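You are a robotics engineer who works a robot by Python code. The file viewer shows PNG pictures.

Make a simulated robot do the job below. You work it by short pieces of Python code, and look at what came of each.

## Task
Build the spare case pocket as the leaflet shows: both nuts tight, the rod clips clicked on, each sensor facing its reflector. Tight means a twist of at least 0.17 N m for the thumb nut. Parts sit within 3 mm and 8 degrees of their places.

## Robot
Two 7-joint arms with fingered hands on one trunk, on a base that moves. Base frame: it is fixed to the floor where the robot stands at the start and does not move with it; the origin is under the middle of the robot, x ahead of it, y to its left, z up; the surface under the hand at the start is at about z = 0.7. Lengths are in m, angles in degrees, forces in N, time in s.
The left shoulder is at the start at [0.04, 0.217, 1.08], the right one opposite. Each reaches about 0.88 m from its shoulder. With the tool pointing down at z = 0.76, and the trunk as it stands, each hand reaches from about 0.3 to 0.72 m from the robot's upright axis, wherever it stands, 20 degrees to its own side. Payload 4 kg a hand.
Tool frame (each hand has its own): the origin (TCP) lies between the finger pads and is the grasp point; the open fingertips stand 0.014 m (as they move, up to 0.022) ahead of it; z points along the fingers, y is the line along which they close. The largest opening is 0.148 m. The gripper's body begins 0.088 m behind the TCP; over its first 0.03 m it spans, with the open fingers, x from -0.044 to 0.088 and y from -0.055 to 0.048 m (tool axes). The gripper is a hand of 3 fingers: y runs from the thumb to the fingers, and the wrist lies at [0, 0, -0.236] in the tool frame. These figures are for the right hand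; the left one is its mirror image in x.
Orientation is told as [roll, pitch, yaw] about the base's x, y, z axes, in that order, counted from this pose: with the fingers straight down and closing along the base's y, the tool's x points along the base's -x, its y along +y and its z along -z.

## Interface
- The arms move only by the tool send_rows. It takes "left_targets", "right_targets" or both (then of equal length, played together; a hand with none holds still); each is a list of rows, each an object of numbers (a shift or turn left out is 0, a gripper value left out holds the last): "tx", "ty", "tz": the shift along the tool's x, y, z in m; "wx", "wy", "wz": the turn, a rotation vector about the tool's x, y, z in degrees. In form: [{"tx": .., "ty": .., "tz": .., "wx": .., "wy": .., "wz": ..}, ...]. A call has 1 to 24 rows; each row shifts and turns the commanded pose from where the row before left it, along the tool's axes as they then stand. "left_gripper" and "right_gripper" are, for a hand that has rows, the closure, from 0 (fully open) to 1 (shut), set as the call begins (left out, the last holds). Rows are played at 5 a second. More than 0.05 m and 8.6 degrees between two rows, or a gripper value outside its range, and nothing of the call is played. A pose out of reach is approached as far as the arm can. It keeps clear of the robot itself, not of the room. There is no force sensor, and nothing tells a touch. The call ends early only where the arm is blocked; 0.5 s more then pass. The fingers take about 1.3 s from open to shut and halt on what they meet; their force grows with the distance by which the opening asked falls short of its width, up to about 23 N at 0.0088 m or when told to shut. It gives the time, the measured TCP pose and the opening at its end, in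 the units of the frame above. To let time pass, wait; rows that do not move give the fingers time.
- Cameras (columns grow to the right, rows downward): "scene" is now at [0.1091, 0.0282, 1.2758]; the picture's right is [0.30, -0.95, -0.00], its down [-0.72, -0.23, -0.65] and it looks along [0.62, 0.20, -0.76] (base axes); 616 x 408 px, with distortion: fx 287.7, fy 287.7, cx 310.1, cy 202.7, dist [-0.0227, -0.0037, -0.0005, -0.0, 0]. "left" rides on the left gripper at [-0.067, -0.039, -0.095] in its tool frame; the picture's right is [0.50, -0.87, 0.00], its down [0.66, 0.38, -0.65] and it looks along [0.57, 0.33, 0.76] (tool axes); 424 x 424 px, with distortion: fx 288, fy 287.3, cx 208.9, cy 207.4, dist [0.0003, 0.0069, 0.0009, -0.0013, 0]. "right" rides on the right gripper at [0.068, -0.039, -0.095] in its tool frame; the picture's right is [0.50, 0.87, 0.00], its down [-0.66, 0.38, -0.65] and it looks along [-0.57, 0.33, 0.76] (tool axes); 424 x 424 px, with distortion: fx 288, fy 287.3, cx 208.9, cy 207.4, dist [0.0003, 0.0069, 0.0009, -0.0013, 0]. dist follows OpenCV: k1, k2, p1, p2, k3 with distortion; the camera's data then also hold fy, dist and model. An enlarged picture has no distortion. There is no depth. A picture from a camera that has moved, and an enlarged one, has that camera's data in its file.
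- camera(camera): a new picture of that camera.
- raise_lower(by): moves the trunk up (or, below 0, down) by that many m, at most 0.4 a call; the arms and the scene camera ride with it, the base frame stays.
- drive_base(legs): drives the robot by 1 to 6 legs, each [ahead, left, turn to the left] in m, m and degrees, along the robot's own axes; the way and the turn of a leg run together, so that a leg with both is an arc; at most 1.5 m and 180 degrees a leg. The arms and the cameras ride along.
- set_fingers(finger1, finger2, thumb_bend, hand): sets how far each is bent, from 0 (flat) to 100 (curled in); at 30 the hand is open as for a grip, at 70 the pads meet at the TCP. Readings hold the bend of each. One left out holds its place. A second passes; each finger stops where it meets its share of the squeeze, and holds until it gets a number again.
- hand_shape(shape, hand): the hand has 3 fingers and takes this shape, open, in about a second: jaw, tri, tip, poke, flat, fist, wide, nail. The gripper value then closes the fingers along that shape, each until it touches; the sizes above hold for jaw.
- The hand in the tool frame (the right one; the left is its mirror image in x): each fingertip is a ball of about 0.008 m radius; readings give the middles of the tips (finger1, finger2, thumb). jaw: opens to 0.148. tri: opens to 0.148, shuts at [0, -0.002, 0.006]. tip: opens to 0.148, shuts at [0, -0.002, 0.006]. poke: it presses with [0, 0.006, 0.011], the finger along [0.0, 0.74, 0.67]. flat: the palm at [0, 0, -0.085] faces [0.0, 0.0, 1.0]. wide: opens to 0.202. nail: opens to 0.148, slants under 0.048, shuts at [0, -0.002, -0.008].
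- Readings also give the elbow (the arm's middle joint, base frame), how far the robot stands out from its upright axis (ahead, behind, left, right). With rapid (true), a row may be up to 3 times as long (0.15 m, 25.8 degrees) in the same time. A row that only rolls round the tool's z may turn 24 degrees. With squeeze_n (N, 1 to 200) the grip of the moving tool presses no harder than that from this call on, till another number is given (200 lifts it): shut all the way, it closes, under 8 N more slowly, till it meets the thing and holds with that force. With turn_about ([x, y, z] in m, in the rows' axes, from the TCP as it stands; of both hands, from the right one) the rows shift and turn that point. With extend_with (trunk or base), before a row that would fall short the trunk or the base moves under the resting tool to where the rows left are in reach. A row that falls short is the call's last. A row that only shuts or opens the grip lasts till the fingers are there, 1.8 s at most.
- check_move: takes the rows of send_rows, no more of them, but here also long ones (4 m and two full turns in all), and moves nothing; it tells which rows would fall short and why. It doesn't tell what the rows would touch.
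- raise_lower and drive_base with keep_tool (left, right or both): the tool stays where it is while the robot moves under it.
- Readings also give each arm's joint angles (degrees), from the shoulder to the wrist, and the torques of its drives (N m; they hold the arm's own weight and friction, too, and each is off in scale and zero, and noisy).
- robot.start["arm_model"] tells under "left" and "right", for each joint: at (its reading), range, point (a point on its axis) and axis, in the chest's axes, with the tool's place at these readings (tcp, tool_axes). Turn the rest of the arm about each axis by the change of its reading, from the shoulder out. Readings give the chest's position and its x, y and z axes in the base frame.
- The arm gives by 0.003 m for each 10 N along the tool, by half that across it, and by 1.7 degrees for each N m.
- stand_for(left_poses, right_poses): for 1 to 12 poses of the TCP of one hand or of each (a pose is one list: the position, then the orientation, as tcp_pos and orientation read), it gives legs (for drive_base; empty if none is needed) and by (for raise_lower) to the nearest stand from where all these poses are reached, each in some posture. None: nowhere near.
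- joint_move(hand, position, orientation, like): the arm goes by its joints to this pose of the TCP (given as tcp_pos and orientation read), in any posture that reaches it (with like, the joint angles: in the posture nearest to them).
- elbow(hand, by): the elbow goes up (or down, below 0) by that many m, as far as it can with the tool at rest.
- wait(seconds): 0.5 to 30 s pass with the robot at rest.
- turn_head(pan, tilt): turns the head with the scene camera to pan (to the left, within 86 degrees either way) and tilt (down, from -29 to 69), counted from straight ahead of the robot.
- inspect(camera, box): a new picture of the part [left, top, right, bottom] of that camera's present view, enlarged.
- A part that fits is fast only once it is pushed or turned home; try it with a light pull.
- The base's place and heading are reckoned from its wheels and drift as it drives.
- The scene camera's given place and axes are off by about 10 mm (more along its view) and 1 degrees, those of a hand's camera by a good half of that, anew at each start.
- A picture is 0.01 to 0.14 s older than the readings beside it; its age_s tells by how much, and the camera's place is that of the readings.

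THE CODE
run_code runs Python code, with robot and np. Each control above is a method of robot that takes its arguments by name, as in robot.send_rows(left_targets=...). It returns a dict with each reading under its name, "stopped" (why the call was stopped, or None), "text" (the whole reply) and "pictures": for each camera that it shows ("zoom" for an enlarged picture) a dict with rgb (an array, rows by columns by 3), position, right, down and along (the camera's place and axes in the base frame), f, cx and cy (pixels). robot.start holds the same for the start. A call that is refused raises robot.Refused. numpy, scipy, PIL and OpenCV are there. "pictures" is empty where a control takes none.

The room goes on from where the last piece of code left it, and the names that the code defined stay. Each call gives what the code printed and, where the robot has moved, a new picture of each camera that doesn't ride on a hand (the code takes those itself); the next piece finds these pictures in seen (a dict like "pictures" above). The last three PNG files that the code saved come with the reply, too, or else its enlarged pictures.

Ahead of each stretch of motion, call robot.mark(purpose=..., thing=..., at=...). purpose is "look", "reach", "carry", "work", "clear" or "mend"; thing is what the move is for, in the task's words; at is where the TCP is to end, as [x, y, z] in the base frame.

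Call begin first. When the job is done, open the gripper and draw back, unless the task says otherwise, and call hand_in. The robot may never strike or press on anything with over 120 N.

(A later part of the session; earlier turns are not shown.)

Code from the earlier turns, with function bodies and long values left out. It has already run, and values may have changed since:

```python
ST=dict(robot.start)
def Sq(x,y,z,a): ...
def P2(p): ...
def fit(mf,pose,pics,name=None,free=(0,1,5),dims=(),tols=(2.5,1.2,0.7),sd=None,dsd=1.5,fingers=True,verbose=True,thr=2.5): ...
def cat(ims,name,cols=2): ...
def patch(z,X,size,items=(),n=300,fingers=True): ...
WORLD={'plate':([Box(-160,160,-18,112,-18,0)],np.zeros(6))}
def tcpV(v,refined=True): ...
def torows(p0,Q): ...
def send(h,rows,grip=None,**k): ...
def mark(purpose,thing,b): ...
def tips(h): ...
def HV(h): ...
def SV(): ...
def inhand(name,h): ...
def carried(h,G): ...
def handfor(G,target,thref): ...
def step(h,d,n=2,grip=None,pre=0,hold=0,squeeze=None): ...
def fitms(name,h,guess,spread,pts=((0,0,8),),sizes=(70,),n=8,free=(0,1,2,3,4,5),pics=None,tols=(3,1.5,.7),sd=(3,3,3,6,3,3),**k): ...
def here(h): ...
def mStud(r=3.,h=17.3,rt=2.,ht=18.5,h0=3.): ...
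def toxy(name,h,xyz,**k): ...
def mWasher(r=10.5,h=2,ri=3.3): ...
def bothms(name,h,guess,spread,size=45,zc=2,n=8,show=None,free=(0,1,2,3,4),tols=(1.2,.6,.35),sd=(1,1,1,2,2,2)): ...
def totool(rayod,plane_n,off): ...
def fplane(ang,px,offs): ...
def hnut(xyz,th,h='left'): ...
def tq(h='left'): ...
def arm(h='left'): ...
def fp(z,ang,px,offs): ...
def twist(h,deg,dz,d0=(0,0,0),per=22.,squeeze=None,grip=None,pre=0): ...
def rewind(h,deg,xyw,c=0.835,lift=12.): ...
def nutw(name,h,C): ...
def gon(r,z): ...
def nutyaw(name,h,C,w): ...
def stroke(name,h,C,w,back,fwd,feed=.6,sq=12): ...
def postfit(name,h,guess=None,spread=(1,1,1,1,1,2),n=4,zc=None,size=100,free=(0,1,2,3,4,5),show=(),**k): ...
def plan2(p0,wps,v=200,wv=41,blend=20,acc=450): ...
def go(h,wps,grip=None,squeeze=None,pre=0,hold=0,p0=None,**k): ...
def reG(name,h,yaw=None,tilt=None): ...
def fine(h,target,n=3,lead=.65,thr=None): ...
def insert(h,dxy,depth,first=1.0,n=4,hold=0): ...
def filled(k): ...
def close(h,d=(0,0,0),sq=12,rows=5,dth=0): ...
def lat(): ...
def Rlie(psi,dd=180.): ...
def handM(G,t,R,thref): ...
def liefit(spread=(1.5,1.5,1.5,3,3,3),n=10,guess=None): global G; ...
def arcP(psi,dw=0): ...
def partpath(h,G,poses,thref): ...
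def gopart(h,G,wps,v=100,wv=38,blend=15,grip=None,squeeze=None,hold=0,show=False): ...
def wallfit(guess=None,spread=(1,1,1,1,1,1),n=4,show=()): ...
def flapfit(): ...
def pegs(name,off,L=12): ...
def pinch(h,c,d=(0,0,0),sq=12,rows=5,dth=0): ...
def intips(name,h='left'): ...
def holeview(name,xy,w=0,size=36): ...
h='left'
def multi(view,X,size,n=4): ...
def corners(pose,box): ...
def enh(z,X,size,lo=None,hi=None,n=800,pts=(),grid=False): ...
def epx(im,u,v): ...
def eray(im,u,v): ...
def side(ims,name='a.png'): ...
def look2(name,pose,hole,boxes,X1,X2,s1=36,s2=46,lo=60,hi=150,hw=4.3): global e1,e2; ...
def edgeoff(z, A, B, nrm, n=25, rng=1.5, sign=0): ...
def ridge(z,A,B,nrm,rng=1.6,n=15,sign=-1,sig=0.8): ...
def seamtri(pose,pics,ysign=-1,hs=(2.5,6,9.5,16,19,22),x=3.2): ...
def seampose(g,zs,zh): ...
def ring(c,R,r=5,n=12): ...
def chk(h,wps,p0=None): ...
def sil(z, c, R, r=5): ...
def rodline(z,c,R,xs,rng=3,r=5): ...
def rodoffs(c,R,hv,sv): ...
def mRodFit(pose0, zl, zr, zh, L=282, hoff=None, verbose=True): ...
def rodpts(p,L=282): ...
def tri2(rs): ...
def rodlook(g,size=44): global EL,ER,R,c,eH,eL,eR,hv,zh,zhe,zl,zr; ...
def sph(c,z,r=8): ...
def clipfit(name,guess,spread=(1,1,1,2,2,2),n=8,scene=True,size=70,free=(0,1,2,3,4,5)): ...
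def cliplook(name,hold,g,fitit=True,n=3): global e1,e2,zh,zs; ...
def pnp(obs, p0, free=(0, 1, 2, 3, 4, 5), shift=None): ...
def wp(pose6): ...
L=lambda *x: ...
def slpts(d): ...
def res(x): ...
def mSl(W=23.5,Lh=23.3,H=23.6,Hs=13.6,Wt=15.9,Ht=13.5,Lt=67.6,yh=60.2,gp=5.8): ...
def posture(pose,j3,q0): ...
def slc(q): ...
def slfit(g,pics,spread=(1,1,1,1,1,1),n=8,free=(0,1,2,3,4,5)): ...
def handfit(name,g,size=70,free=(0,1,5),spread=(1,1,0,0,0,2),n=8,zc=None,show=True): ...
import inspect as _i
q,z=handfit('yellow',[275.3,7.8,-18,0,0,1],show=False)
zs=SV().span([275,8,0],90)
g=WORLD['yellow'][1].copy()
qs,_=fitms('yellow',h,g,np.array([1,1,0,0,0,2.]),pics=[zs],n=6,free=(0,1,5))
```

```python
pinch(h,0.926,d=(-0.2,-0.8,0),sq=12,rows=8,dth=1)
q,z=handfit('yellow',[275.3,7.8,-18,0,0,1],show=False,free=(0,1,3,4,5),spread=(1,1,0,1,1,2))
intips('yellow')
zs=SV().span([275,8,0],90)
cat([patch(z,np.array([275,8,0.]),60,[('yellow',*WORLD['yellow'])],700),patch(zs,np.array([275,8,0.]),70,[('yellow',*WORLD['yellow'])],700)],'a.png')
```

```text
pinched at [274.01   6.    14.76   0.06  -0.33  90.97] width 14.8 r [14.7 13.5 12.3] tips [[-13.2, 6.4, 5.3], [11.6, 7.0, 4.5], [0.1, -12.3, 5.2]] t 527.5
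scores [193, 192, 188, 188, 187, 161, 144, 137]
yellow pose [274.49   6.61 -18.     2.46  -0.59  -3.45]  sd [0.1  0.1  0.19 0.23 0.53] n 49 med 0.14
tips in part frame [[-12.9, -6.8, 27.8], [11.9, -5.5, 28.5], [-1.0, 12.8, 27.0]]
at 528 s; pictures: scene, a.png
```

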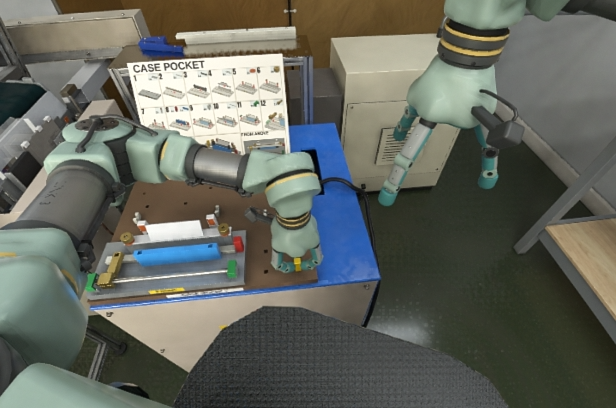

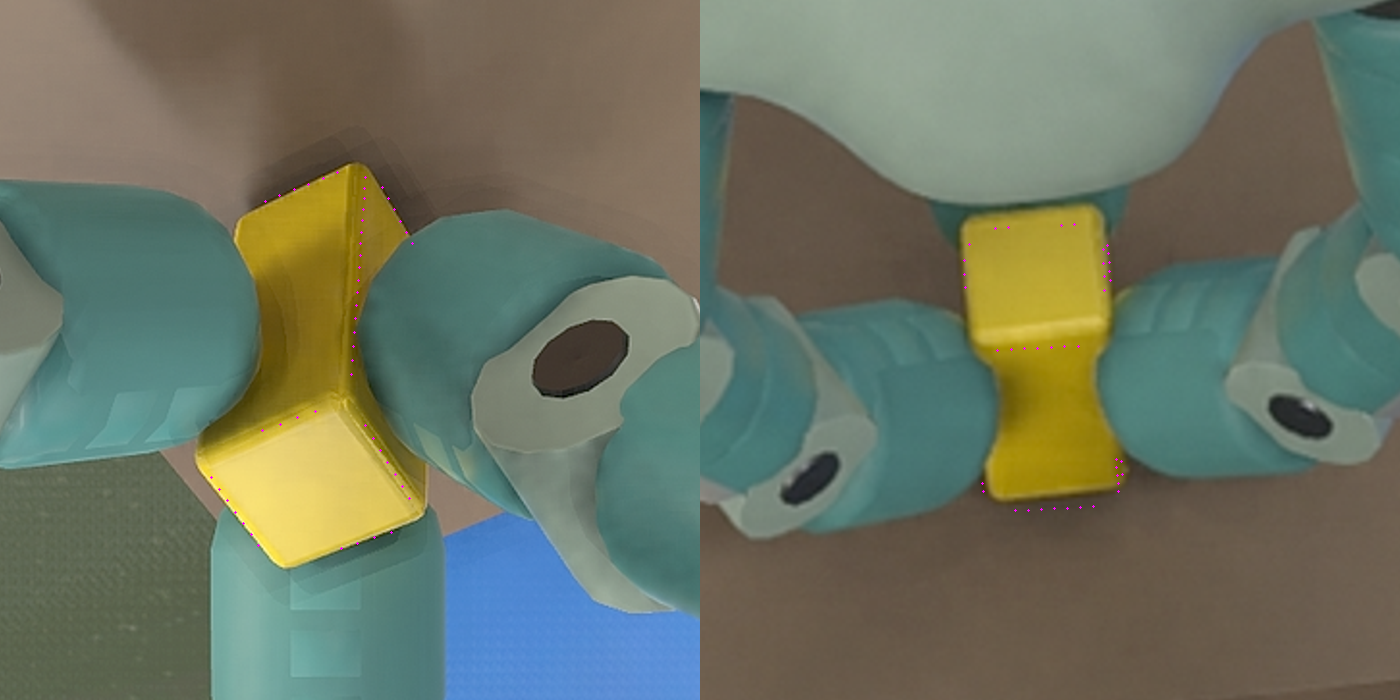

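```python
print(WORLD['slider'])
zs=multi(SV(),np.array([-110,55,20.]),60,3)
cat([patch(zs,np.array([-110,55,20.]),50,[('slider',*WORLD['slider']),('h',[Sq(-109.9,60.6,22,8.6)],np.zeros(6))],900)],'a.png',cols=1)
```

```text
([{'k': 'b', 'r': 0.0, 'lo': array([-11.75, -11.65,  13.6 ]), 'hi': array([11.75, 11.65, 23.6 ]), 'R': array([[1., 0., 0.],
       [0., 1., 0.],
       [0., 0., 1.]]), 't': array([0., 0., 0.])}, {'k': 'b', 'r': 0.0, 'lo': array([-11.75, -11.65,   0.  ]), 'hi': array([11.75, -5.8 , 13.6 ]), 'R': array([[1., 0., 0.],
       [0., 1., 0.],
       [0., 0., 1.]]), 't': array([0., 0., 0.])}, {'k': 'b', 'r': 0.0, 'lo': array([-11.75,   5.8 ,   0.  ]), 'hi': array([11.75, 11.65, 13.6 ]), 'R': array([[1., 0., 0.],
       [0., 1., 0.],
       [0., 0., 1.]]), 't': array([0., 0., 0.])}, {'k': 'b', 'r': 0.0, 'lo': array([-7.95, 11.65,  0.  ]), 'hi': array([ 7.95, 67.6 , 13.5 ]), 'R': array([[1., 0., 0.],
       [0., 1., 0.],
       [0., 0., 1.]]), 't': array([0., 0., 0.])}, {'k': 'l', 'P': array([[-4.45, 55.75, 13.5 ],
       [ 4.45, 55.75, 13.5 ],
       [ 4.45, 64.65, 13.5 ],
       [-4.45, 64.65, 13.5 ]]), 'R': array([[1., 0., 0.],
       [0., 1., 0.],
       [0., 0., 1.]]), 't': array([0., 0., 0.])}], array([-109.3,    0.3,    9.2,   -0.7,    0. ,    0.6]))
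at 528 s; pictures: a.png
```

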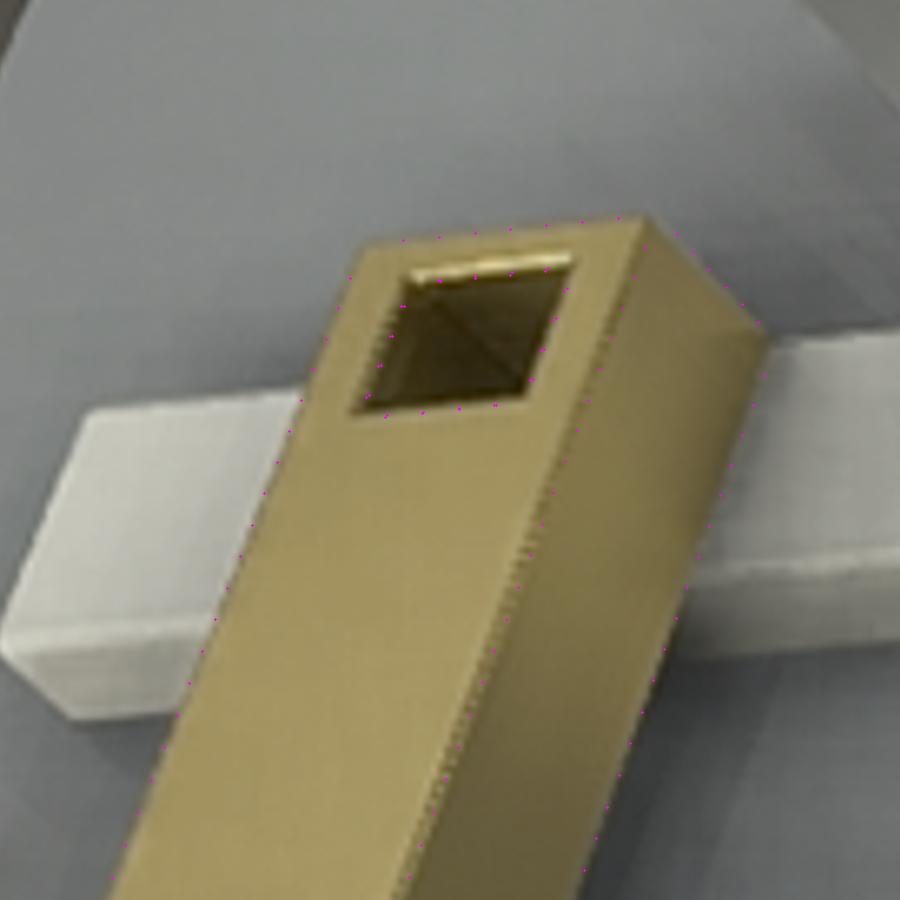

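```python
q,z=handfit('yellow',[274.0,7.3,-19.3,0,0,1.5],show=False,free=(0,1,2,5),spread=(.5,.5,.5,0,0,2))
intips('yellow')
WORLD['yellow']=(WORLD['yellow'][0],np.array([q[0],q[1],q[2],0,0,1.0]))
G=inhand('yellow',h); print(G[0]); c0=carried(h,G); print(c0)
wps=[[c0[0],c0[1],c0[2]+22,0,0,1],[250,10,45,0,0,1],[170,14,66,0,0,1],[-60,18,66,0,0,.6],[-105,42,56,0,0,.6],[-110,60.7,44,0,0,.6],[-110,60.7,39,0,0,.6]]
Q=gopart(h,G,wps,v=[35,90,130,150,100,50,25],blend=[6,20,25,25,12,3],show='only')
```

```text
scores [235, 234, 210, 181, 173, 171, 161, 155]
yellow pose [274.75   4.77 -18.77   0.     0.    -1.48]  sd [0.22 0.18 0.37 0.53] n 45 med 0.10
tips in part frame [[-13.6, -5.7, 28.1], [11.1, -5.3, 29.1], [-1.2, 13.5, 28.3]]
[ 0.5188  1.2704 33.5312]
[274.7472   4.7738 -18.7717  -0.      -0.       1.    ]
[[ 274.     6.    21.2    0.1   -0.3   91. ]
 [ 274.     6.    28.2    0.1   -0.3   91. ]
 [ 273.2    6.2   36.7    0.1   -0.3   91. ]
 [ 265.2    7.9   51.6    0.1   -0.3   91. ]
 [ 255.6    9.8   67.     0.1   -0.3   91. ]
 [ 239.    11.6   80.3    0.1   -0.3   91. ]
 [ 214.5   13.    87.7    0.1   -0.3   91. ]
 [ 189.3   14.2   94.2    0.1   -0.3   91. ]
 [ 162.2   15.2   98.7    0.1   -0.3   91. ]
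 [ 132.6   15.9   99.5    0.1   -0.3   90.9]
 [ 102.6   16.4   99.5    0.1   -0.3   90.9]
 [  72.6   16.9   99.5    0.1   -0.3   90.8]
 [  42.6   17.4   99.5    0.1   -0.3   90.7]
 [  12.5   18.    99.5    0.1   -0.3   90.7]
 [ -17.5   18.5   99.5    0.1   -0.3   90.6]
 [ -46.9   19.6   99.3    0.1   -0.3   90.6]
 [ -70.7   25.4   96.9    0.1   -0.3   90.6]
 [ -88.9   34.3   93.3    0.1   -0.3   90.6]
 [-103.5   43.9   88.8    0.1   -0.3   90.6]
 [-108.4   53.1   83.2    0.1   -0.3   90.6]
 [-110.4   60.9   77.8    0.1   -0.3   90.6]
 [-110.7   61.9   72.5    0.1   -0.3   90.6]]
at 528 s; pictures: scene, 6456_zoom.png, 6457_zoom.png
```

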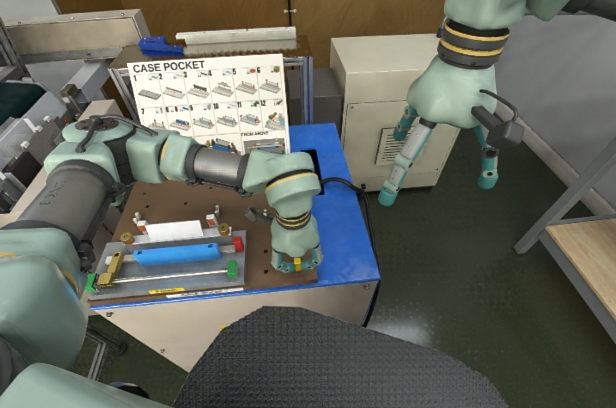

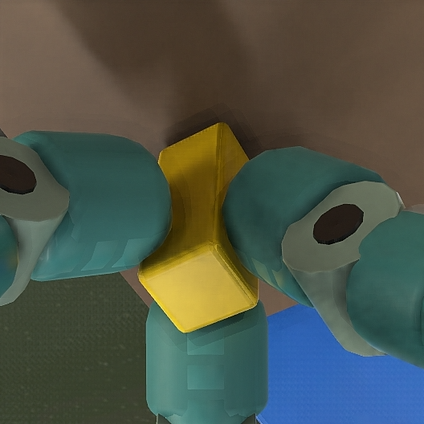

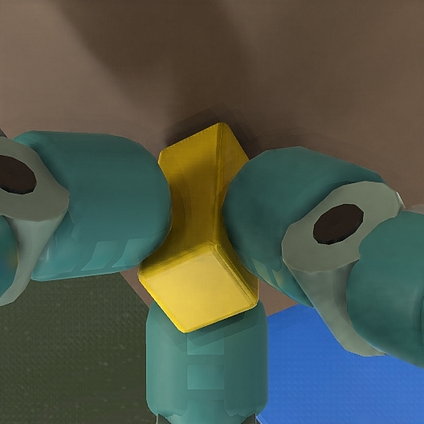

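```python
mark('carry','yellow post',(-110,61,56))
step(h,(0,0,21),n=3)
c=np.array(carried(h,G)); c[1]+=1.5
q=postfit('yellow',h,guess=c,spread=(1,1,1,1,1,2),n=6); intips('yellow')
```

```text
left step [ 0.  0. 21.  0.  0.  0.] at [274.84   3.87  36.86  -0.03  -0.39  90.89] moved [ 0.83 -2.13 22.1  -0.09 -0.06 -0.08] width 14.8 t 528.6
scores [367, 355, 332, 326, 322, 295]
yellow pose [274.54   5.55   5.69   3.16  -1.08  -0.01]  sd [0.09 0.09 0.07 0.16 0.16 0.41] n 97 med 0.14
tips in part frame [[-12.3, -6.9, 26.4], [12.5, -7.0, 26.9], [0.7, 12.0, 25.3]]
at 529 s; pictures: scene, a.png
```

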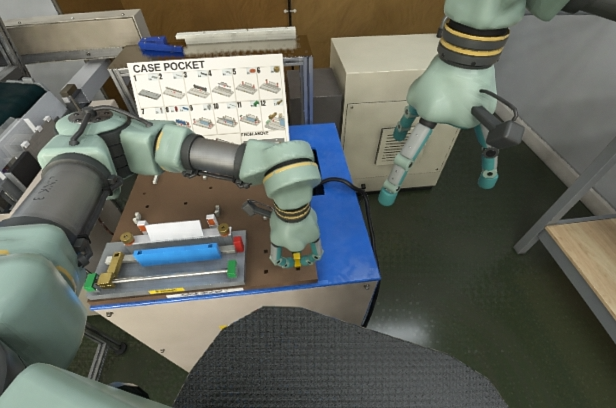

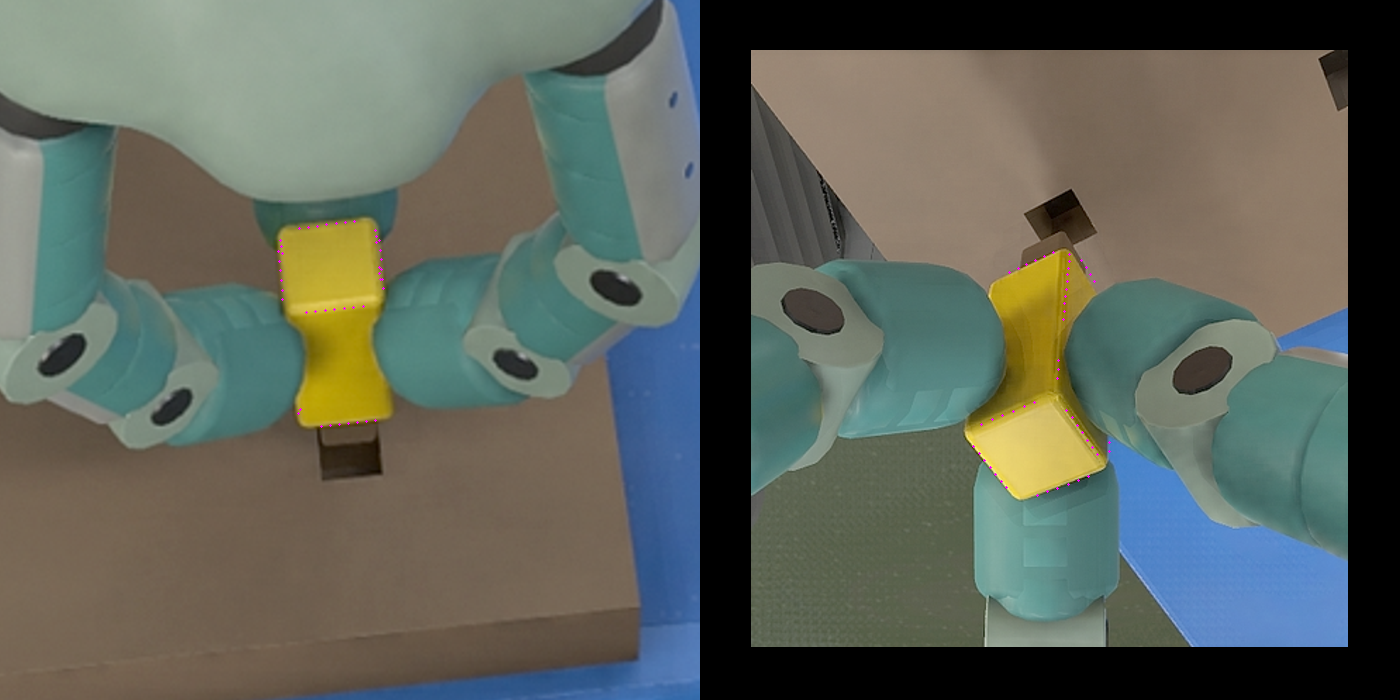

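```python
G=inhand('yellow',h); print(G[0]); c0=carried(h,G); print(c0)
tl=(c0[3]*.4,c0[4]*.4)
wps=[[255,10,42,c0[3],c0[4],0],[170,14,66,c0[3],c0[4],0],[-60,18,66,*tl,.6],[-105,42,56,*tl,.6],[-110,60.7,44,*tl,.6],[-110,60.7,39,*tl,.6]]
gopart(h,G,wps,v=[90,130,150,100,50,25],blend=[20,25,25,12,3])
c=np.array(carried(h,G)); print(c)
q=postfit('yellow',h,guess=c,spread=(1,1,1,1,1,2),n=8,show=['slider']); intips('yellow')
```

```text
[-0.485  -1.7095 31.163 ]
[274.5422   5.5547   5.6912   3.1642  -1.0799  -0.013 ]
left 20 rows, at [-111.16   60.42   71.54   -1.89    0.66   91.39] err [-1.82  0.37  1.34  0.04  0.44 -0.12] width 14.5 t 533.1 j [81.8, 97.5, -92.2, 115.7, -122.9, 98.4, 14.3] elbow [-270. -154.  358.] tq [3.86, 1.75, 7.34, 0.01, -0.06, 0.01, 0.01] None
[-112.0502   61.0916   40.3423    1.3067   -0.0019    0.4696]
scores [330, 329, 327, 327, 325, 325, 325, 324]
yellow pose [-111.92   59.21   39.48    0.1     1.22   -2.71]  sd [0.09 0.07 0.07 0.15 0.19 0.46] n 88 med 0.13
tips in part frame [[-11.9, -8.0, 27.4], [12.5, -6.1, 27.6], [0.1, 13.2, 26.8]]
at 533 s; pictures: scene, a.png
```

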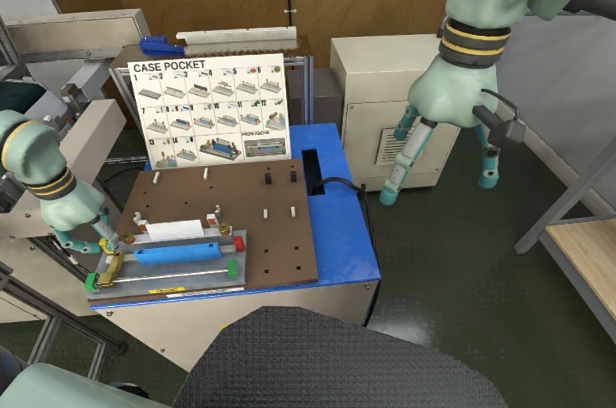

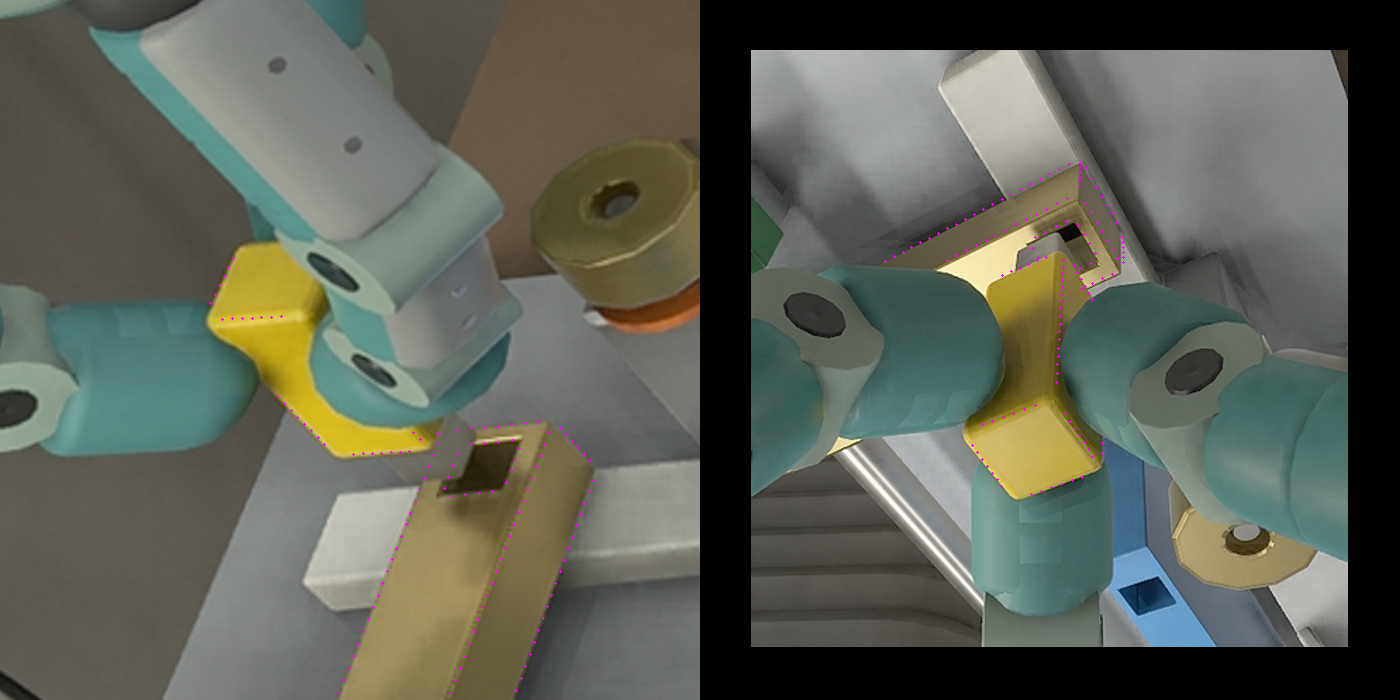

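```python
import inspect as _i
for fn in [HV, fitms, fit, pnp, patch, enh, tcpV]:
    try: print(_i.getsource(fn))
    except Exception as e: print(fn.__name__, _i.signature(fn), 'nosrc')
X=np.array([-111,60,28.])
zs=multi(SV(),X,45,3); zh=multi(HV(h),X,45,3)
its=[('yellow',*WORLD['yellow']),('slider',*WORLD['slider'])]
cat([patch(zs,X,40,its,800),patch(zh,X,40,its,800)],'a.png')
print(zh.keys() if isinstance(zh,dict) else type(zh))
```

```text
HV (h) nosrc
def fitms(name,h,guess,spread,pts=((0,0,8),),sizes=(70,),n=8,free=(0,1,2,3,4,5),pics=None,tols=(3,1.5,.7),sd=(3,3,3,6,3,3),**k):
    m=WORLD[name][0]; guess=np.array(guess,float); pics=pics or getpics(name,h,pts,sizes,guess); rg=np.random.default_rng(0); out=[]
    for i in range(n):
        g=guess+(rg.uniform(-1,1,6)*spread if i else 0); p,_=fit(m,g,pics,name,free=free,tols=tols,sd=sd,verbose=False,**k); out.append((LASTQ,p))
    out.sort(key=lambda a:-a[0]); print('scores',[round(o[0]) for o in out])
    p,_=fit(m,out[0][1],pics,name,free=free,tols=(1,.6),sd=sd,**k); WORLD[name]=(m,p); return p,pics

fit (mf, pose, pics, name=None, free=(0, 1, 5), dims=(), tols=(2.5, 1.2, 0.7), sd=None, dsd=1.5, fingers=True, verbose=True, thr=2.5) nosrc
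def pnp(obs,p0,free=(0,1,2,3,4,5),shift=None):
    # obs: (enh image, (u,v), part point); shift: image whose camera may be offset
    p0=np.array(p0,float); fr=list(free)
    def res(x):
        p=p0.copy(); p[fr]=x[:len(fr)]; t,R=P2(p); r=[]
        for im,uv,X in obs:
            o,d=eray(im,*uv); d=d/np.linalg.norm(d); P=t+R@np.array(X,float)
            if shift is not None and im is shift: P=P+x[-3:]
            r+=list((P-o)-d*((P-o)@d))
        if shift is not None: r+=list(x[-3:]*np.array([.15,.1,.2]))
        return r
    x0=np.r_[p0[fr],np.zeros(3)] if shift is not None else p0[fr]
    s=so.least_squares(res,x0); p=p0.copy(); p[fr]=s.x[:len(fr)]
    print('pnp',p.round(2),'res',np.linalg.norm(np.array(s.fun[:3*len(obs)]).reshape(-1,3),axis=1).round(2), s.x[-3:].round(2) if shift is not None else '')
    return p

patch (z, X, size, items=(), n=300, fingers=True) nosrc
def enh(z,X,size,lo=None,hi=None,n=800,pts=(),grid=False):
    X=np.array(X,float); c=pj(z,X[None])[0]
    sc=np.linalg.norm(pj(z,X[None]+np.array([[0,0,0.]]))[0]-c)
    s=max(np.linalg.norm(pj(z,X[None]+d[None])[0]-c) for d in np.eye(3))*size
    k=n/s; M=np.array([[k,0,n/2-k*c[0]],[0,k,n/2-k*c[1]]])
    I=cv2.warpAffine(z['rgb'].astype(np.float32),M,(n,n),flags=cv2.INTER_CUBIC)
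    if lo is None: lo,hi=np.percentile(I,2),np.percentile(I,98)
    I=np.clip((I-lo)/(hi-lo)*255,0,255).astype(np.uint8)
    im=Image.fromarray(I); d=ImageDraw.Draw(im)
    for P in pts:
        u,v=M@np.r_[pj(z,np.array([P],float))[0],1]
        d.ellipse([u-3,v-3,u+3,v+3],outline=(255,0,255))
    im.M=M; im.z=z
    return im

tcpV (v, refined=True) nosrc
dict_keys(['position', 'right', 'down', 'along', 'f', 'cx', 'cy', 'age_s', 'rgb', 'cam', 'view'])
at 533 s; pictures: a.png
```

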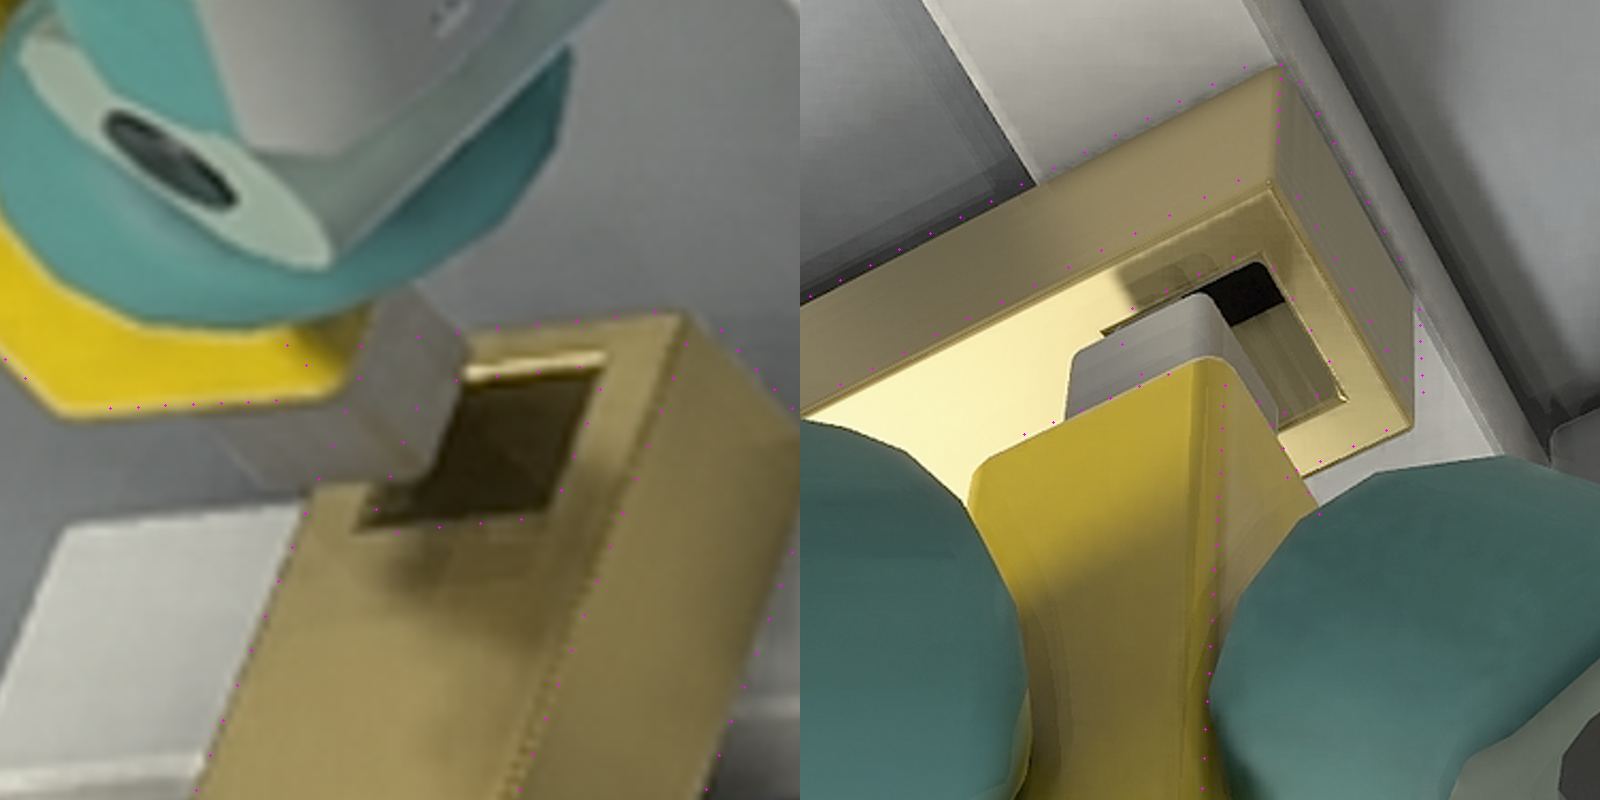

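```python
ms,ps=WORLD['slider']
def shiftcam(z,d):
    z2=dict(z); z2['position']=np.array(z['position'])+np.array(d); return z2
print(zh['position'], zs['position'])
X=np.array([-111,58,28.])
zs=multi(SV(),X,80,3); zh=multi(HV(h),X,75,3)
p1,_=fit(ms,np.array(ps),[zs],'slider',free=(0,1),tols=(1.5,.8,.5))
p2,_=fit(ms,np.array(ps),[zh],'slider',free=(0,1,2),tols=(1.5,.8,.5))
p3,_=fit(ms,np.array(ps),[zh],'slider',free=(0,1),tols=(1.5,.8,.5))
print(p1,p2,p3)
cat([patch(zs,X,50,[('slider',ms,p1)],800),patch(zh,X,50,[('slider',ms,p2)],800)],'a.png')
```

```text
[0.4157 0.3887 0.9017] [ 0.2286 -0.185   1.2891]
slider pose [-109.55    0.75    9.2    -0.7     0.      0.6 ]  sd [0.04 0.04] n 229 med 0.16
slider pose [-109.42    0.01   10.88   -0.7     0.      0.6 ]  sd [0.34 0.19 0.81] n 72 med 0.18
slider pose [-108.68   -0.41    9.2    -0.7     0.      0.6 ]  sd [0.05 0.05] n 72 med 0.24
[-109.547     0.7518    9.2      -0.7       0.        0.6   ] [-109.4172    0.0117   10.8755   -0.7       0.        0.6   ] [-108.6769   -0.4101    9.2      -0.7       0.        0.6   ]
at 533 s; pictures: a.png
```

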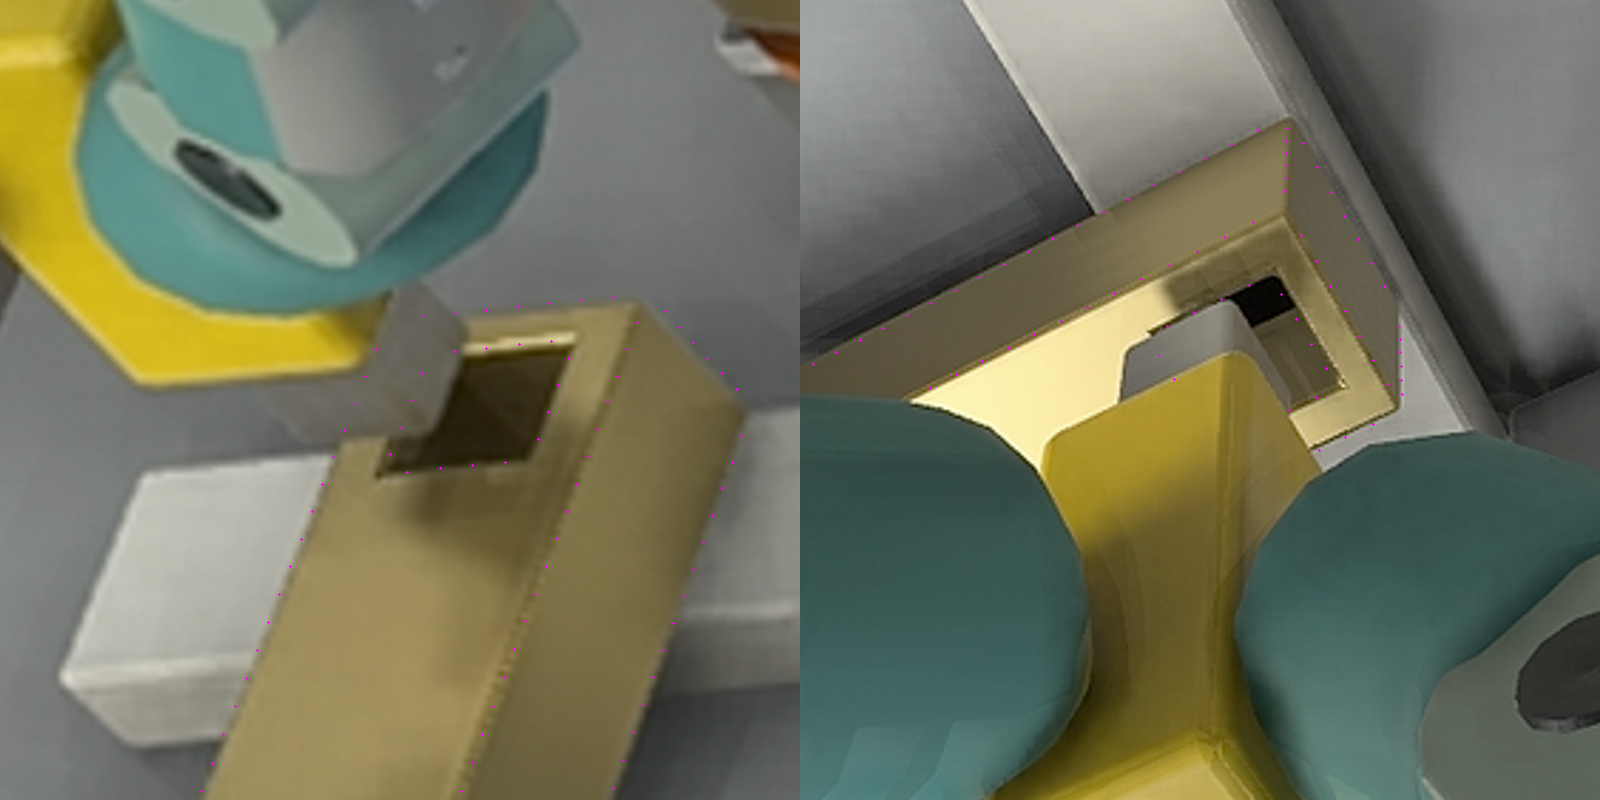

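```python
X=np.array([-111,60,25.])
zs=multi(SV(),X,40,4); zh=multi(HV(h),X,36,3)
tp,Rp=P2(WORLD['yellow'][1]); peg=[tp+Rp@np.array([a*4,b*4,-12]) for a in (-1,1) for b in (-1,1)]
ts,Rs=P2(p1); hole=[ts+Rs@np.array([a*4.45,60.2+b*4.45,13.5]) for a in (-1,1) for b in (-1,1)]
es=enh(zs,X,26,pts=peg+hole); eh=enh(zh,X,26,pts=peg+hole)
side([es,eh],'a.png'); print(np.round(peg,2),np.round(hole,2))
```

```text
[[-116.36   55.42   27.56]
 [-115.98   63.41   27.57]
 [-108.37   55.04   27.39]
 [-107.99   63.03   27.4 ]] [[-114.58   56.61   22.02]
 [-114.67   65.51   21.91]
 [-105.68   56.71   22.02]
 [-105.77   65.6    21.91]]
at 533 s; pictures: a.png
```

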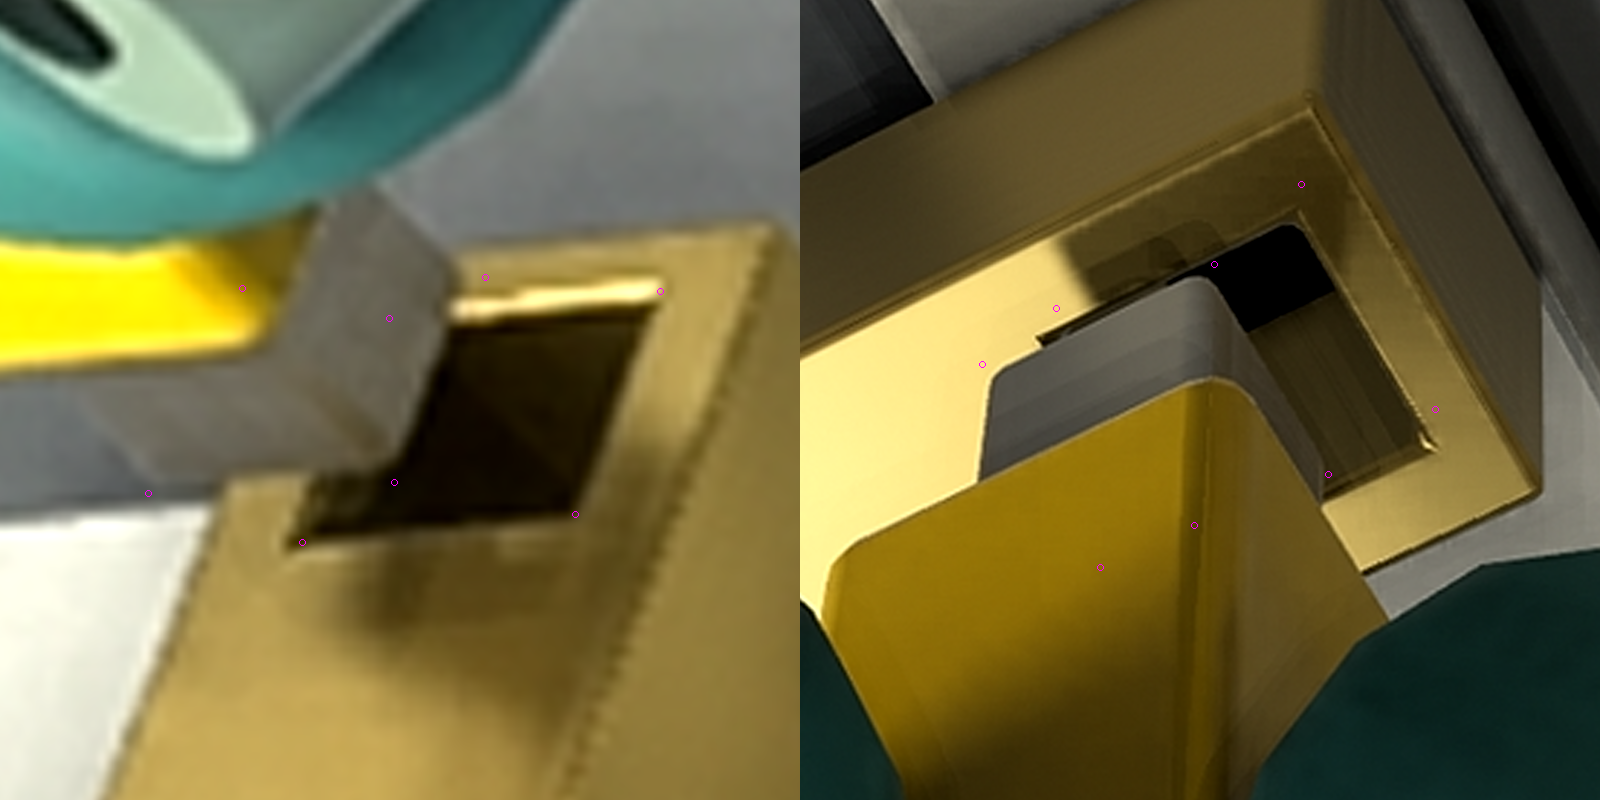

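```python
def onplane(im,uv,w):
    o,d=eray(im,*uv); return o+d*(w-o[2])/d[2]
Hs=np.array([onplane(es,uv,22) for uv in [(287,552),(580,520),(668,275)]]); Hh=np.array([onplane(eh,uv,22) for uv in [(236,335),(499,208),(640,449)]])
print(Hs.round(2),Hh.round(2))
cs=(Hs[0]+Hs[2])/2; ch=(Hh[0]+Hh[2])/2; print('centres',cs,ch)
for w in (25,26,27,28,29):
    Ps=np.array([onplane(es,uv,w) for uv in [(148,481),(390,463),(470,268)]]); Ph=np.array([onplane(eh,uv,w) for uv in [(196,371),(405,270)]])
    a=Ps[1]+[-4,4,0]; a2=(Ps[0]+Ps[2])/2; e=Ph[1]-Ph[0]; b=(Ph[0]+Ph[1])/2+[4,0,0]
    print(w,'scene',(a-cs)[:2].round(2),(a2-cs)[:2].round(2),'hand',(b-ch)[:2].round(2),'yaw hand',np.degrees(np.arctan2(-e[0],e[1])).round(1),'len',np.linalg.norm(e).round(2),'yaw sc',np.degrees(np.arctan2(*(Ps[1]-Ps[0])[[1,0]])).round(1))
e=Hh[1]-Hh[0]; print('hole yaw hand',np.degrees(np.arctan2(-e[0],e[1])))
```

```text
[[-114.98   56.31   22.  ]
 [-105.47   56.47   22.  ]
 [-105.66   66.18   22.  ]] [[-114.05   55.56   22.  ]
 [-114.04   65.08   22.  ]
 [-104.48   65.12   22.  ]]
centres [-110.3196   61.2418   22.    ] [-109.2697   60.3393   22.    ]
25 scene [-4.18  0.23] [-4.09  0.17] hand [-1.58 -1.78] yaw hand -0.0 len 7.51 yaw sc -1.5
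26 scene [-3.46 -0.45] [-3.36 -0.52] hand [-2.01 -1.46] yaw hand -0.0 len 7.45 yaw sc -1.5
27 scene [-2.74 -1.14] [-2.63 -1.21] hand [-2.44 -1.15] yaw hand -0.0 len 7.4 yaw sc -1.5
28 scene [-2.02 -1.82] [-1.9  -1.91] hand [-2.88 -0.83] yaw hand -0.0 len 7.35 yaw sc -1.5
29 scene [-1.3  -2.51] [-1.17 -2.6 ] hand [-3.31 -0.52] yaw hand -0.0 len 7.29 yaw sc -1.5
hole yaw hand -0.11379303172705099
at 533 s; pictures: none, as the robot has not moved
```

```python
p=here(h); Q=np.array([p+[2.0,1.0,-1.3,0,0,.6],p+[2.55,1.2,-3.6,0,0,.8]])
send(h,torows(p,Q)); q=here(h); print(q, q-p)
X=np.array([-110,60.5,24.])
zs=multi(SV(),X,40,4); zh=multi(HV(h),X,36,3)
es=enh(zs,X,26); eh=enh(zh,X,26); side([es,eh],'a.png')
```

```text
[-107.9354   62.1017   67.6225   -2.0886    0.5749   92.3471] [ 3.2279  1.6776 -3.9136 -0.1965 -0.0877  0.9587]
at 534 s; pictures: scene, a.png
```

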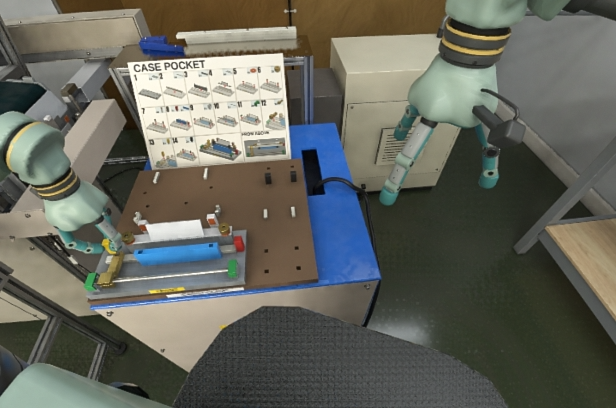

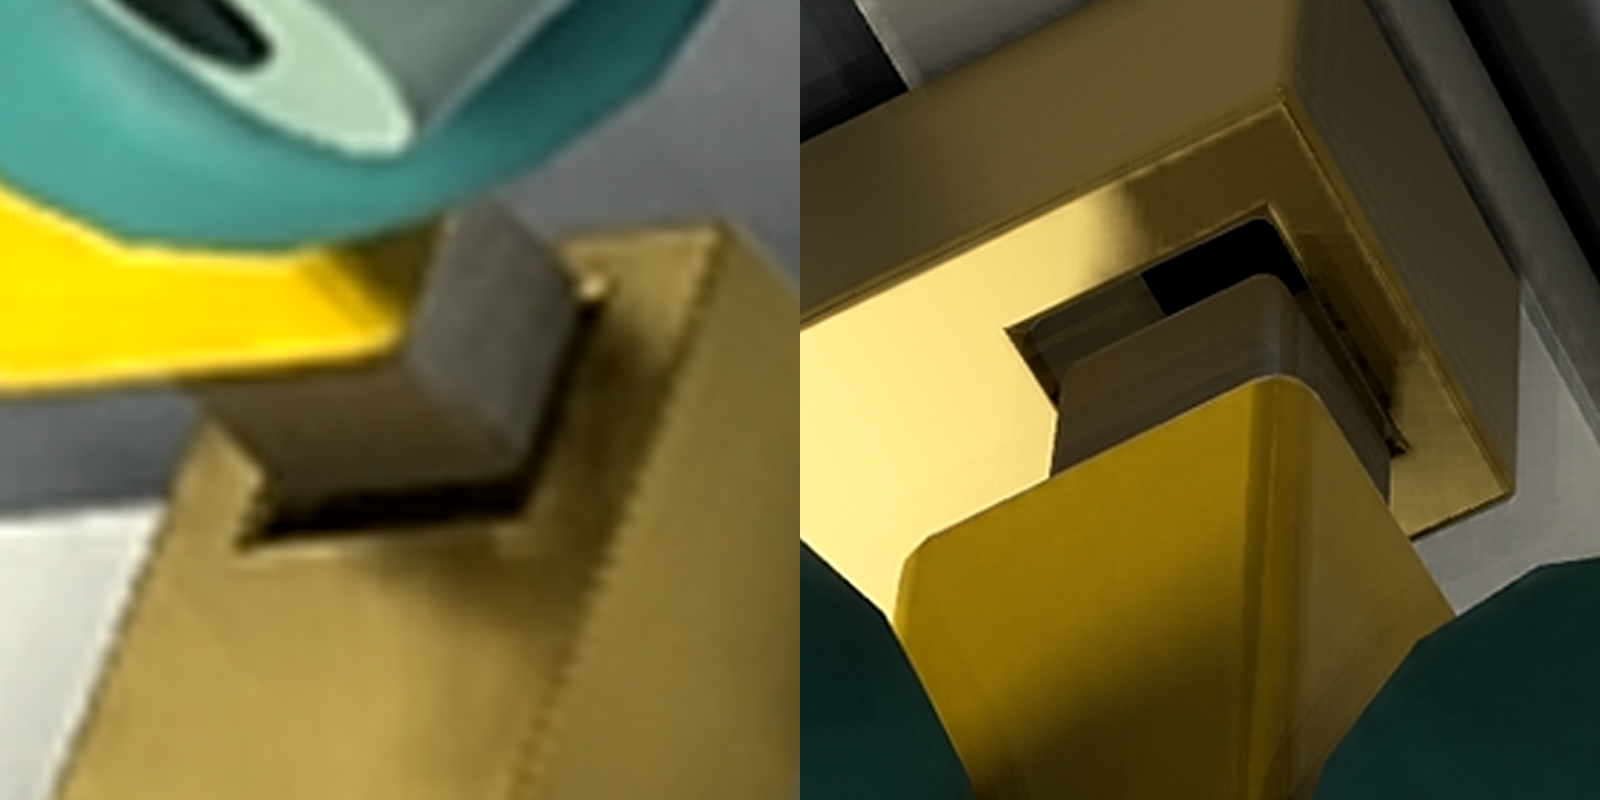

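```python
def reloff(es,eh,hs,hh,pS,pH,w0,ws):
    Hs=np.array([onplane(es,uv,w0) for uv in hs]); Hh=np.array([onplane(eh,uv,w0) for uv in hh])
    cs=(Hs[0]+Hs[2])/2; ch=(Hh[0]+Hh[2])/2; print('centres',cs,ch)
    for w in ws:
        Ps=np.array([onplane(es,uv,w) for uv in pS]); Ph=np.array([onplane(eh,uv,w) for uv in pH])
        a=Ps[1]+[-4,4,0]; a2=(Ps[0]+Ps[2])/2; e=Ph[1]-Ph[0]; b=(Ph[0]+Ph[1])/2+[4,0,0]
        print(w,'scene',(a-cs)[:2].round(2),(a2-cs)[:2].round(2),'hand',(b-ch)[:2].round(2),'yaw hand',np.degrees(np.arctan2(-e[0],e[1])).round(1),'len',np.linalg.norm(e).round(2),'yaw sc',np.degrees(np.arctan2(*(Ps[1]-Ps[0])[[1,0]])).round(1))
reloff(es,eh,[(237,552),(528,520),(617,273)],[(203,329),(471,203),(611,449)],[(268,493),(520,476),(590,272)],[(264,366),(473,265)],22,(22,22.5,23,23.5,24))
```

```text
centres [-110.3282   61.291    22.    ] [-109.2858   60.2918   22.    ]
22 scene [-0.04  1.02] [-0.34  1.21] hand [1.16 0.08] yaw hand 1.0 len 7.59 yaw sc -2.0
22.5 scene [0.32 0.68] [0.02 0.87] hand [0.94 0.24] yaw hand 1.0 len 7.56 yaw sc -2.0
23 scene [0.67 0.33] [0.38 0.52] hand [0.72 0.39] yaw hand 1.0 len 7.53 yaw sc -2.0
23.5 scene [ 1.03 -0.01] [0.74 0.17] hand [0.5  0.55] yaw hand 1.0 len 7.5 yaw sc -2.0
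24 scene [ 1.38 -0.35] [ 1.1  -0.17] hand [0.28 0.7 ] yaw hand 1.0 len 7.48 yaw sc -2.0
at 534 s; pictures: none, as the robot has not moved
```

```python
insert(h,(-0.55,-0.35),5.2,first=0.5,n=2)
X=np.array([-110,60.5,24.])
zs=multi(SV(),X,46,3); zh=multi(HV(h),X,42,2)
es=enh(zs,X,34); eh=enh(zh,X,34); side([es,eh],'a.png')
```

```text
insert moved [-0.78 -0.47 -4.78  0.   -0.01  0.06] of (-0.55, -0.35) 5.2 tips [[-12.6, 8.2, 4.8], [11.9, 8.1, 4.9], [-0.7, -11.5, 4.9]] chest [0.1243, -0.2127, 1.0927] tq [4.14, 1.71, 6.85, 0.23, -0.03, 0.03, -0.02] None
at 535 s; pictures: scene, a.png
```

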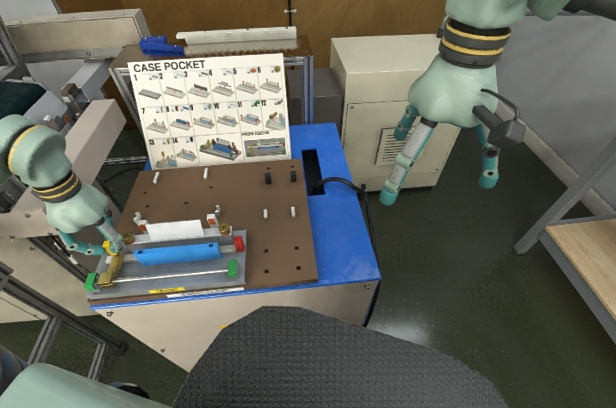

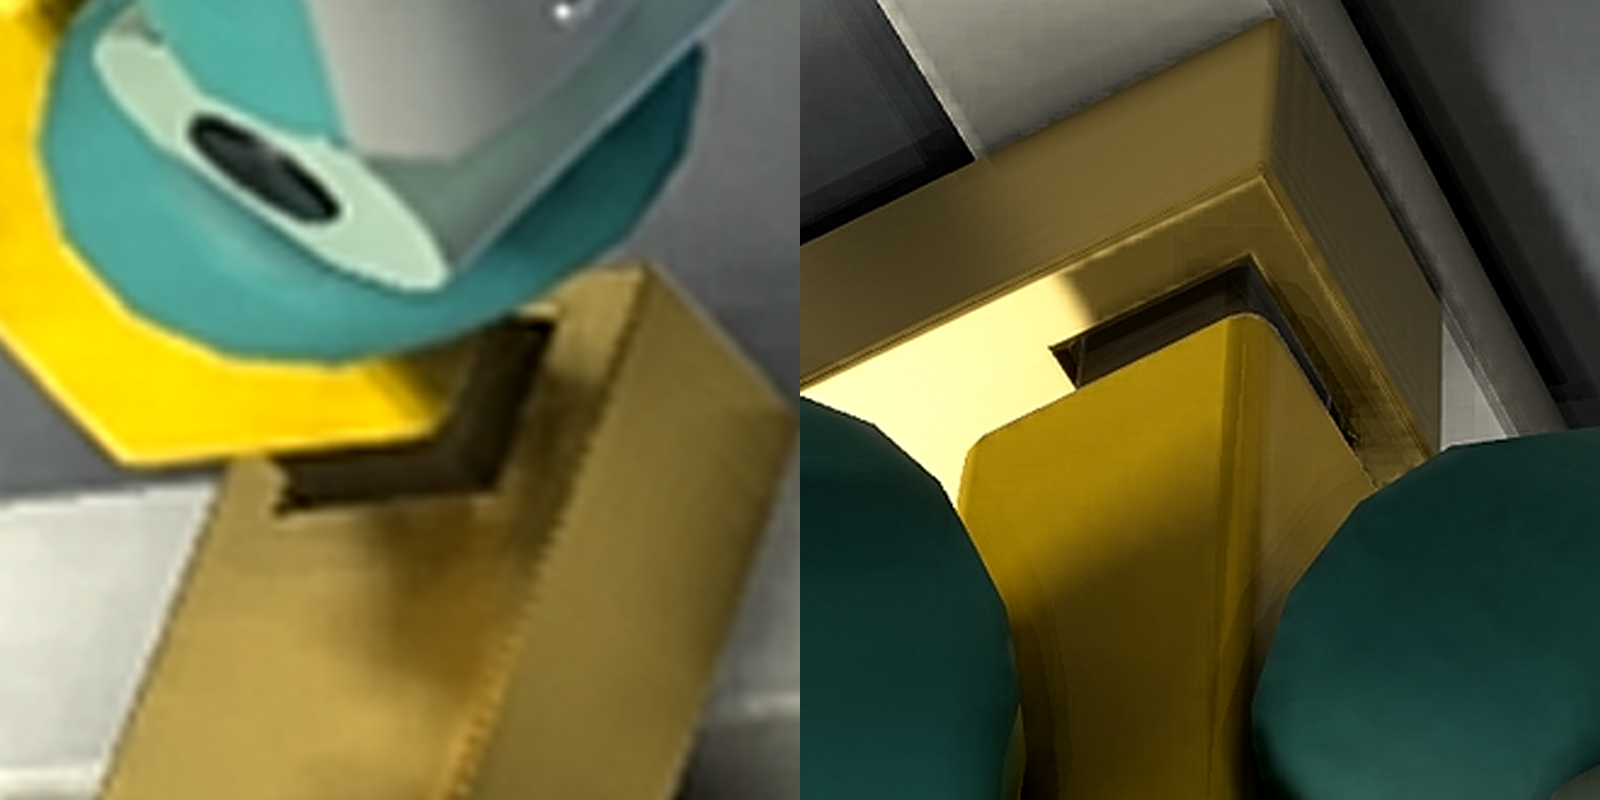

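```python
mark('work','yellow post',(-110,61,52))
step(h,(0,0,-9.8),n=3); print(tips(h), ST[h+'_joint torques'])
X=np.array([-110,60.5,26.])
zs=multi(SV(),X,56,3); zh=multi(HV(h),X,52,2)
es=enh(zs,X,44); eh=enh(zh,X,44); side([es,eh],'b.png')
q=postfit('yellow',h,guess=[-110.2,61,22,0,0,0],spread=(1,1,1,1,1,2),n=6,show=['slider'])
```

```text
left step [ 0.   0.  -9.8  0.   0.   0. ] at [-108.66   61.92   54.33   -1.98    0.57   92.38] moved [ 0.05  0.29 -8.51  0.11  0.   -0.03] width 14.5 t 536.3
[[-12.6   8.2   4.8]
 [ 11.9   8.1   4.9]
 [ -0.2 -11.    5.1]] [3.49, 1.49, 5.91, 0.1, 0.01, 0.03, -0.08]
scores [299, 298, 297, 297, 291, 288]
yellow pose [-109.22   60.62   22.62    0.83    0.63    5.02]  sd [0.09 0.08 0.08 0.18 0.19 0.47] n 83 med 0.14
at 536 s; pictures: scene, b.png, a.png
```

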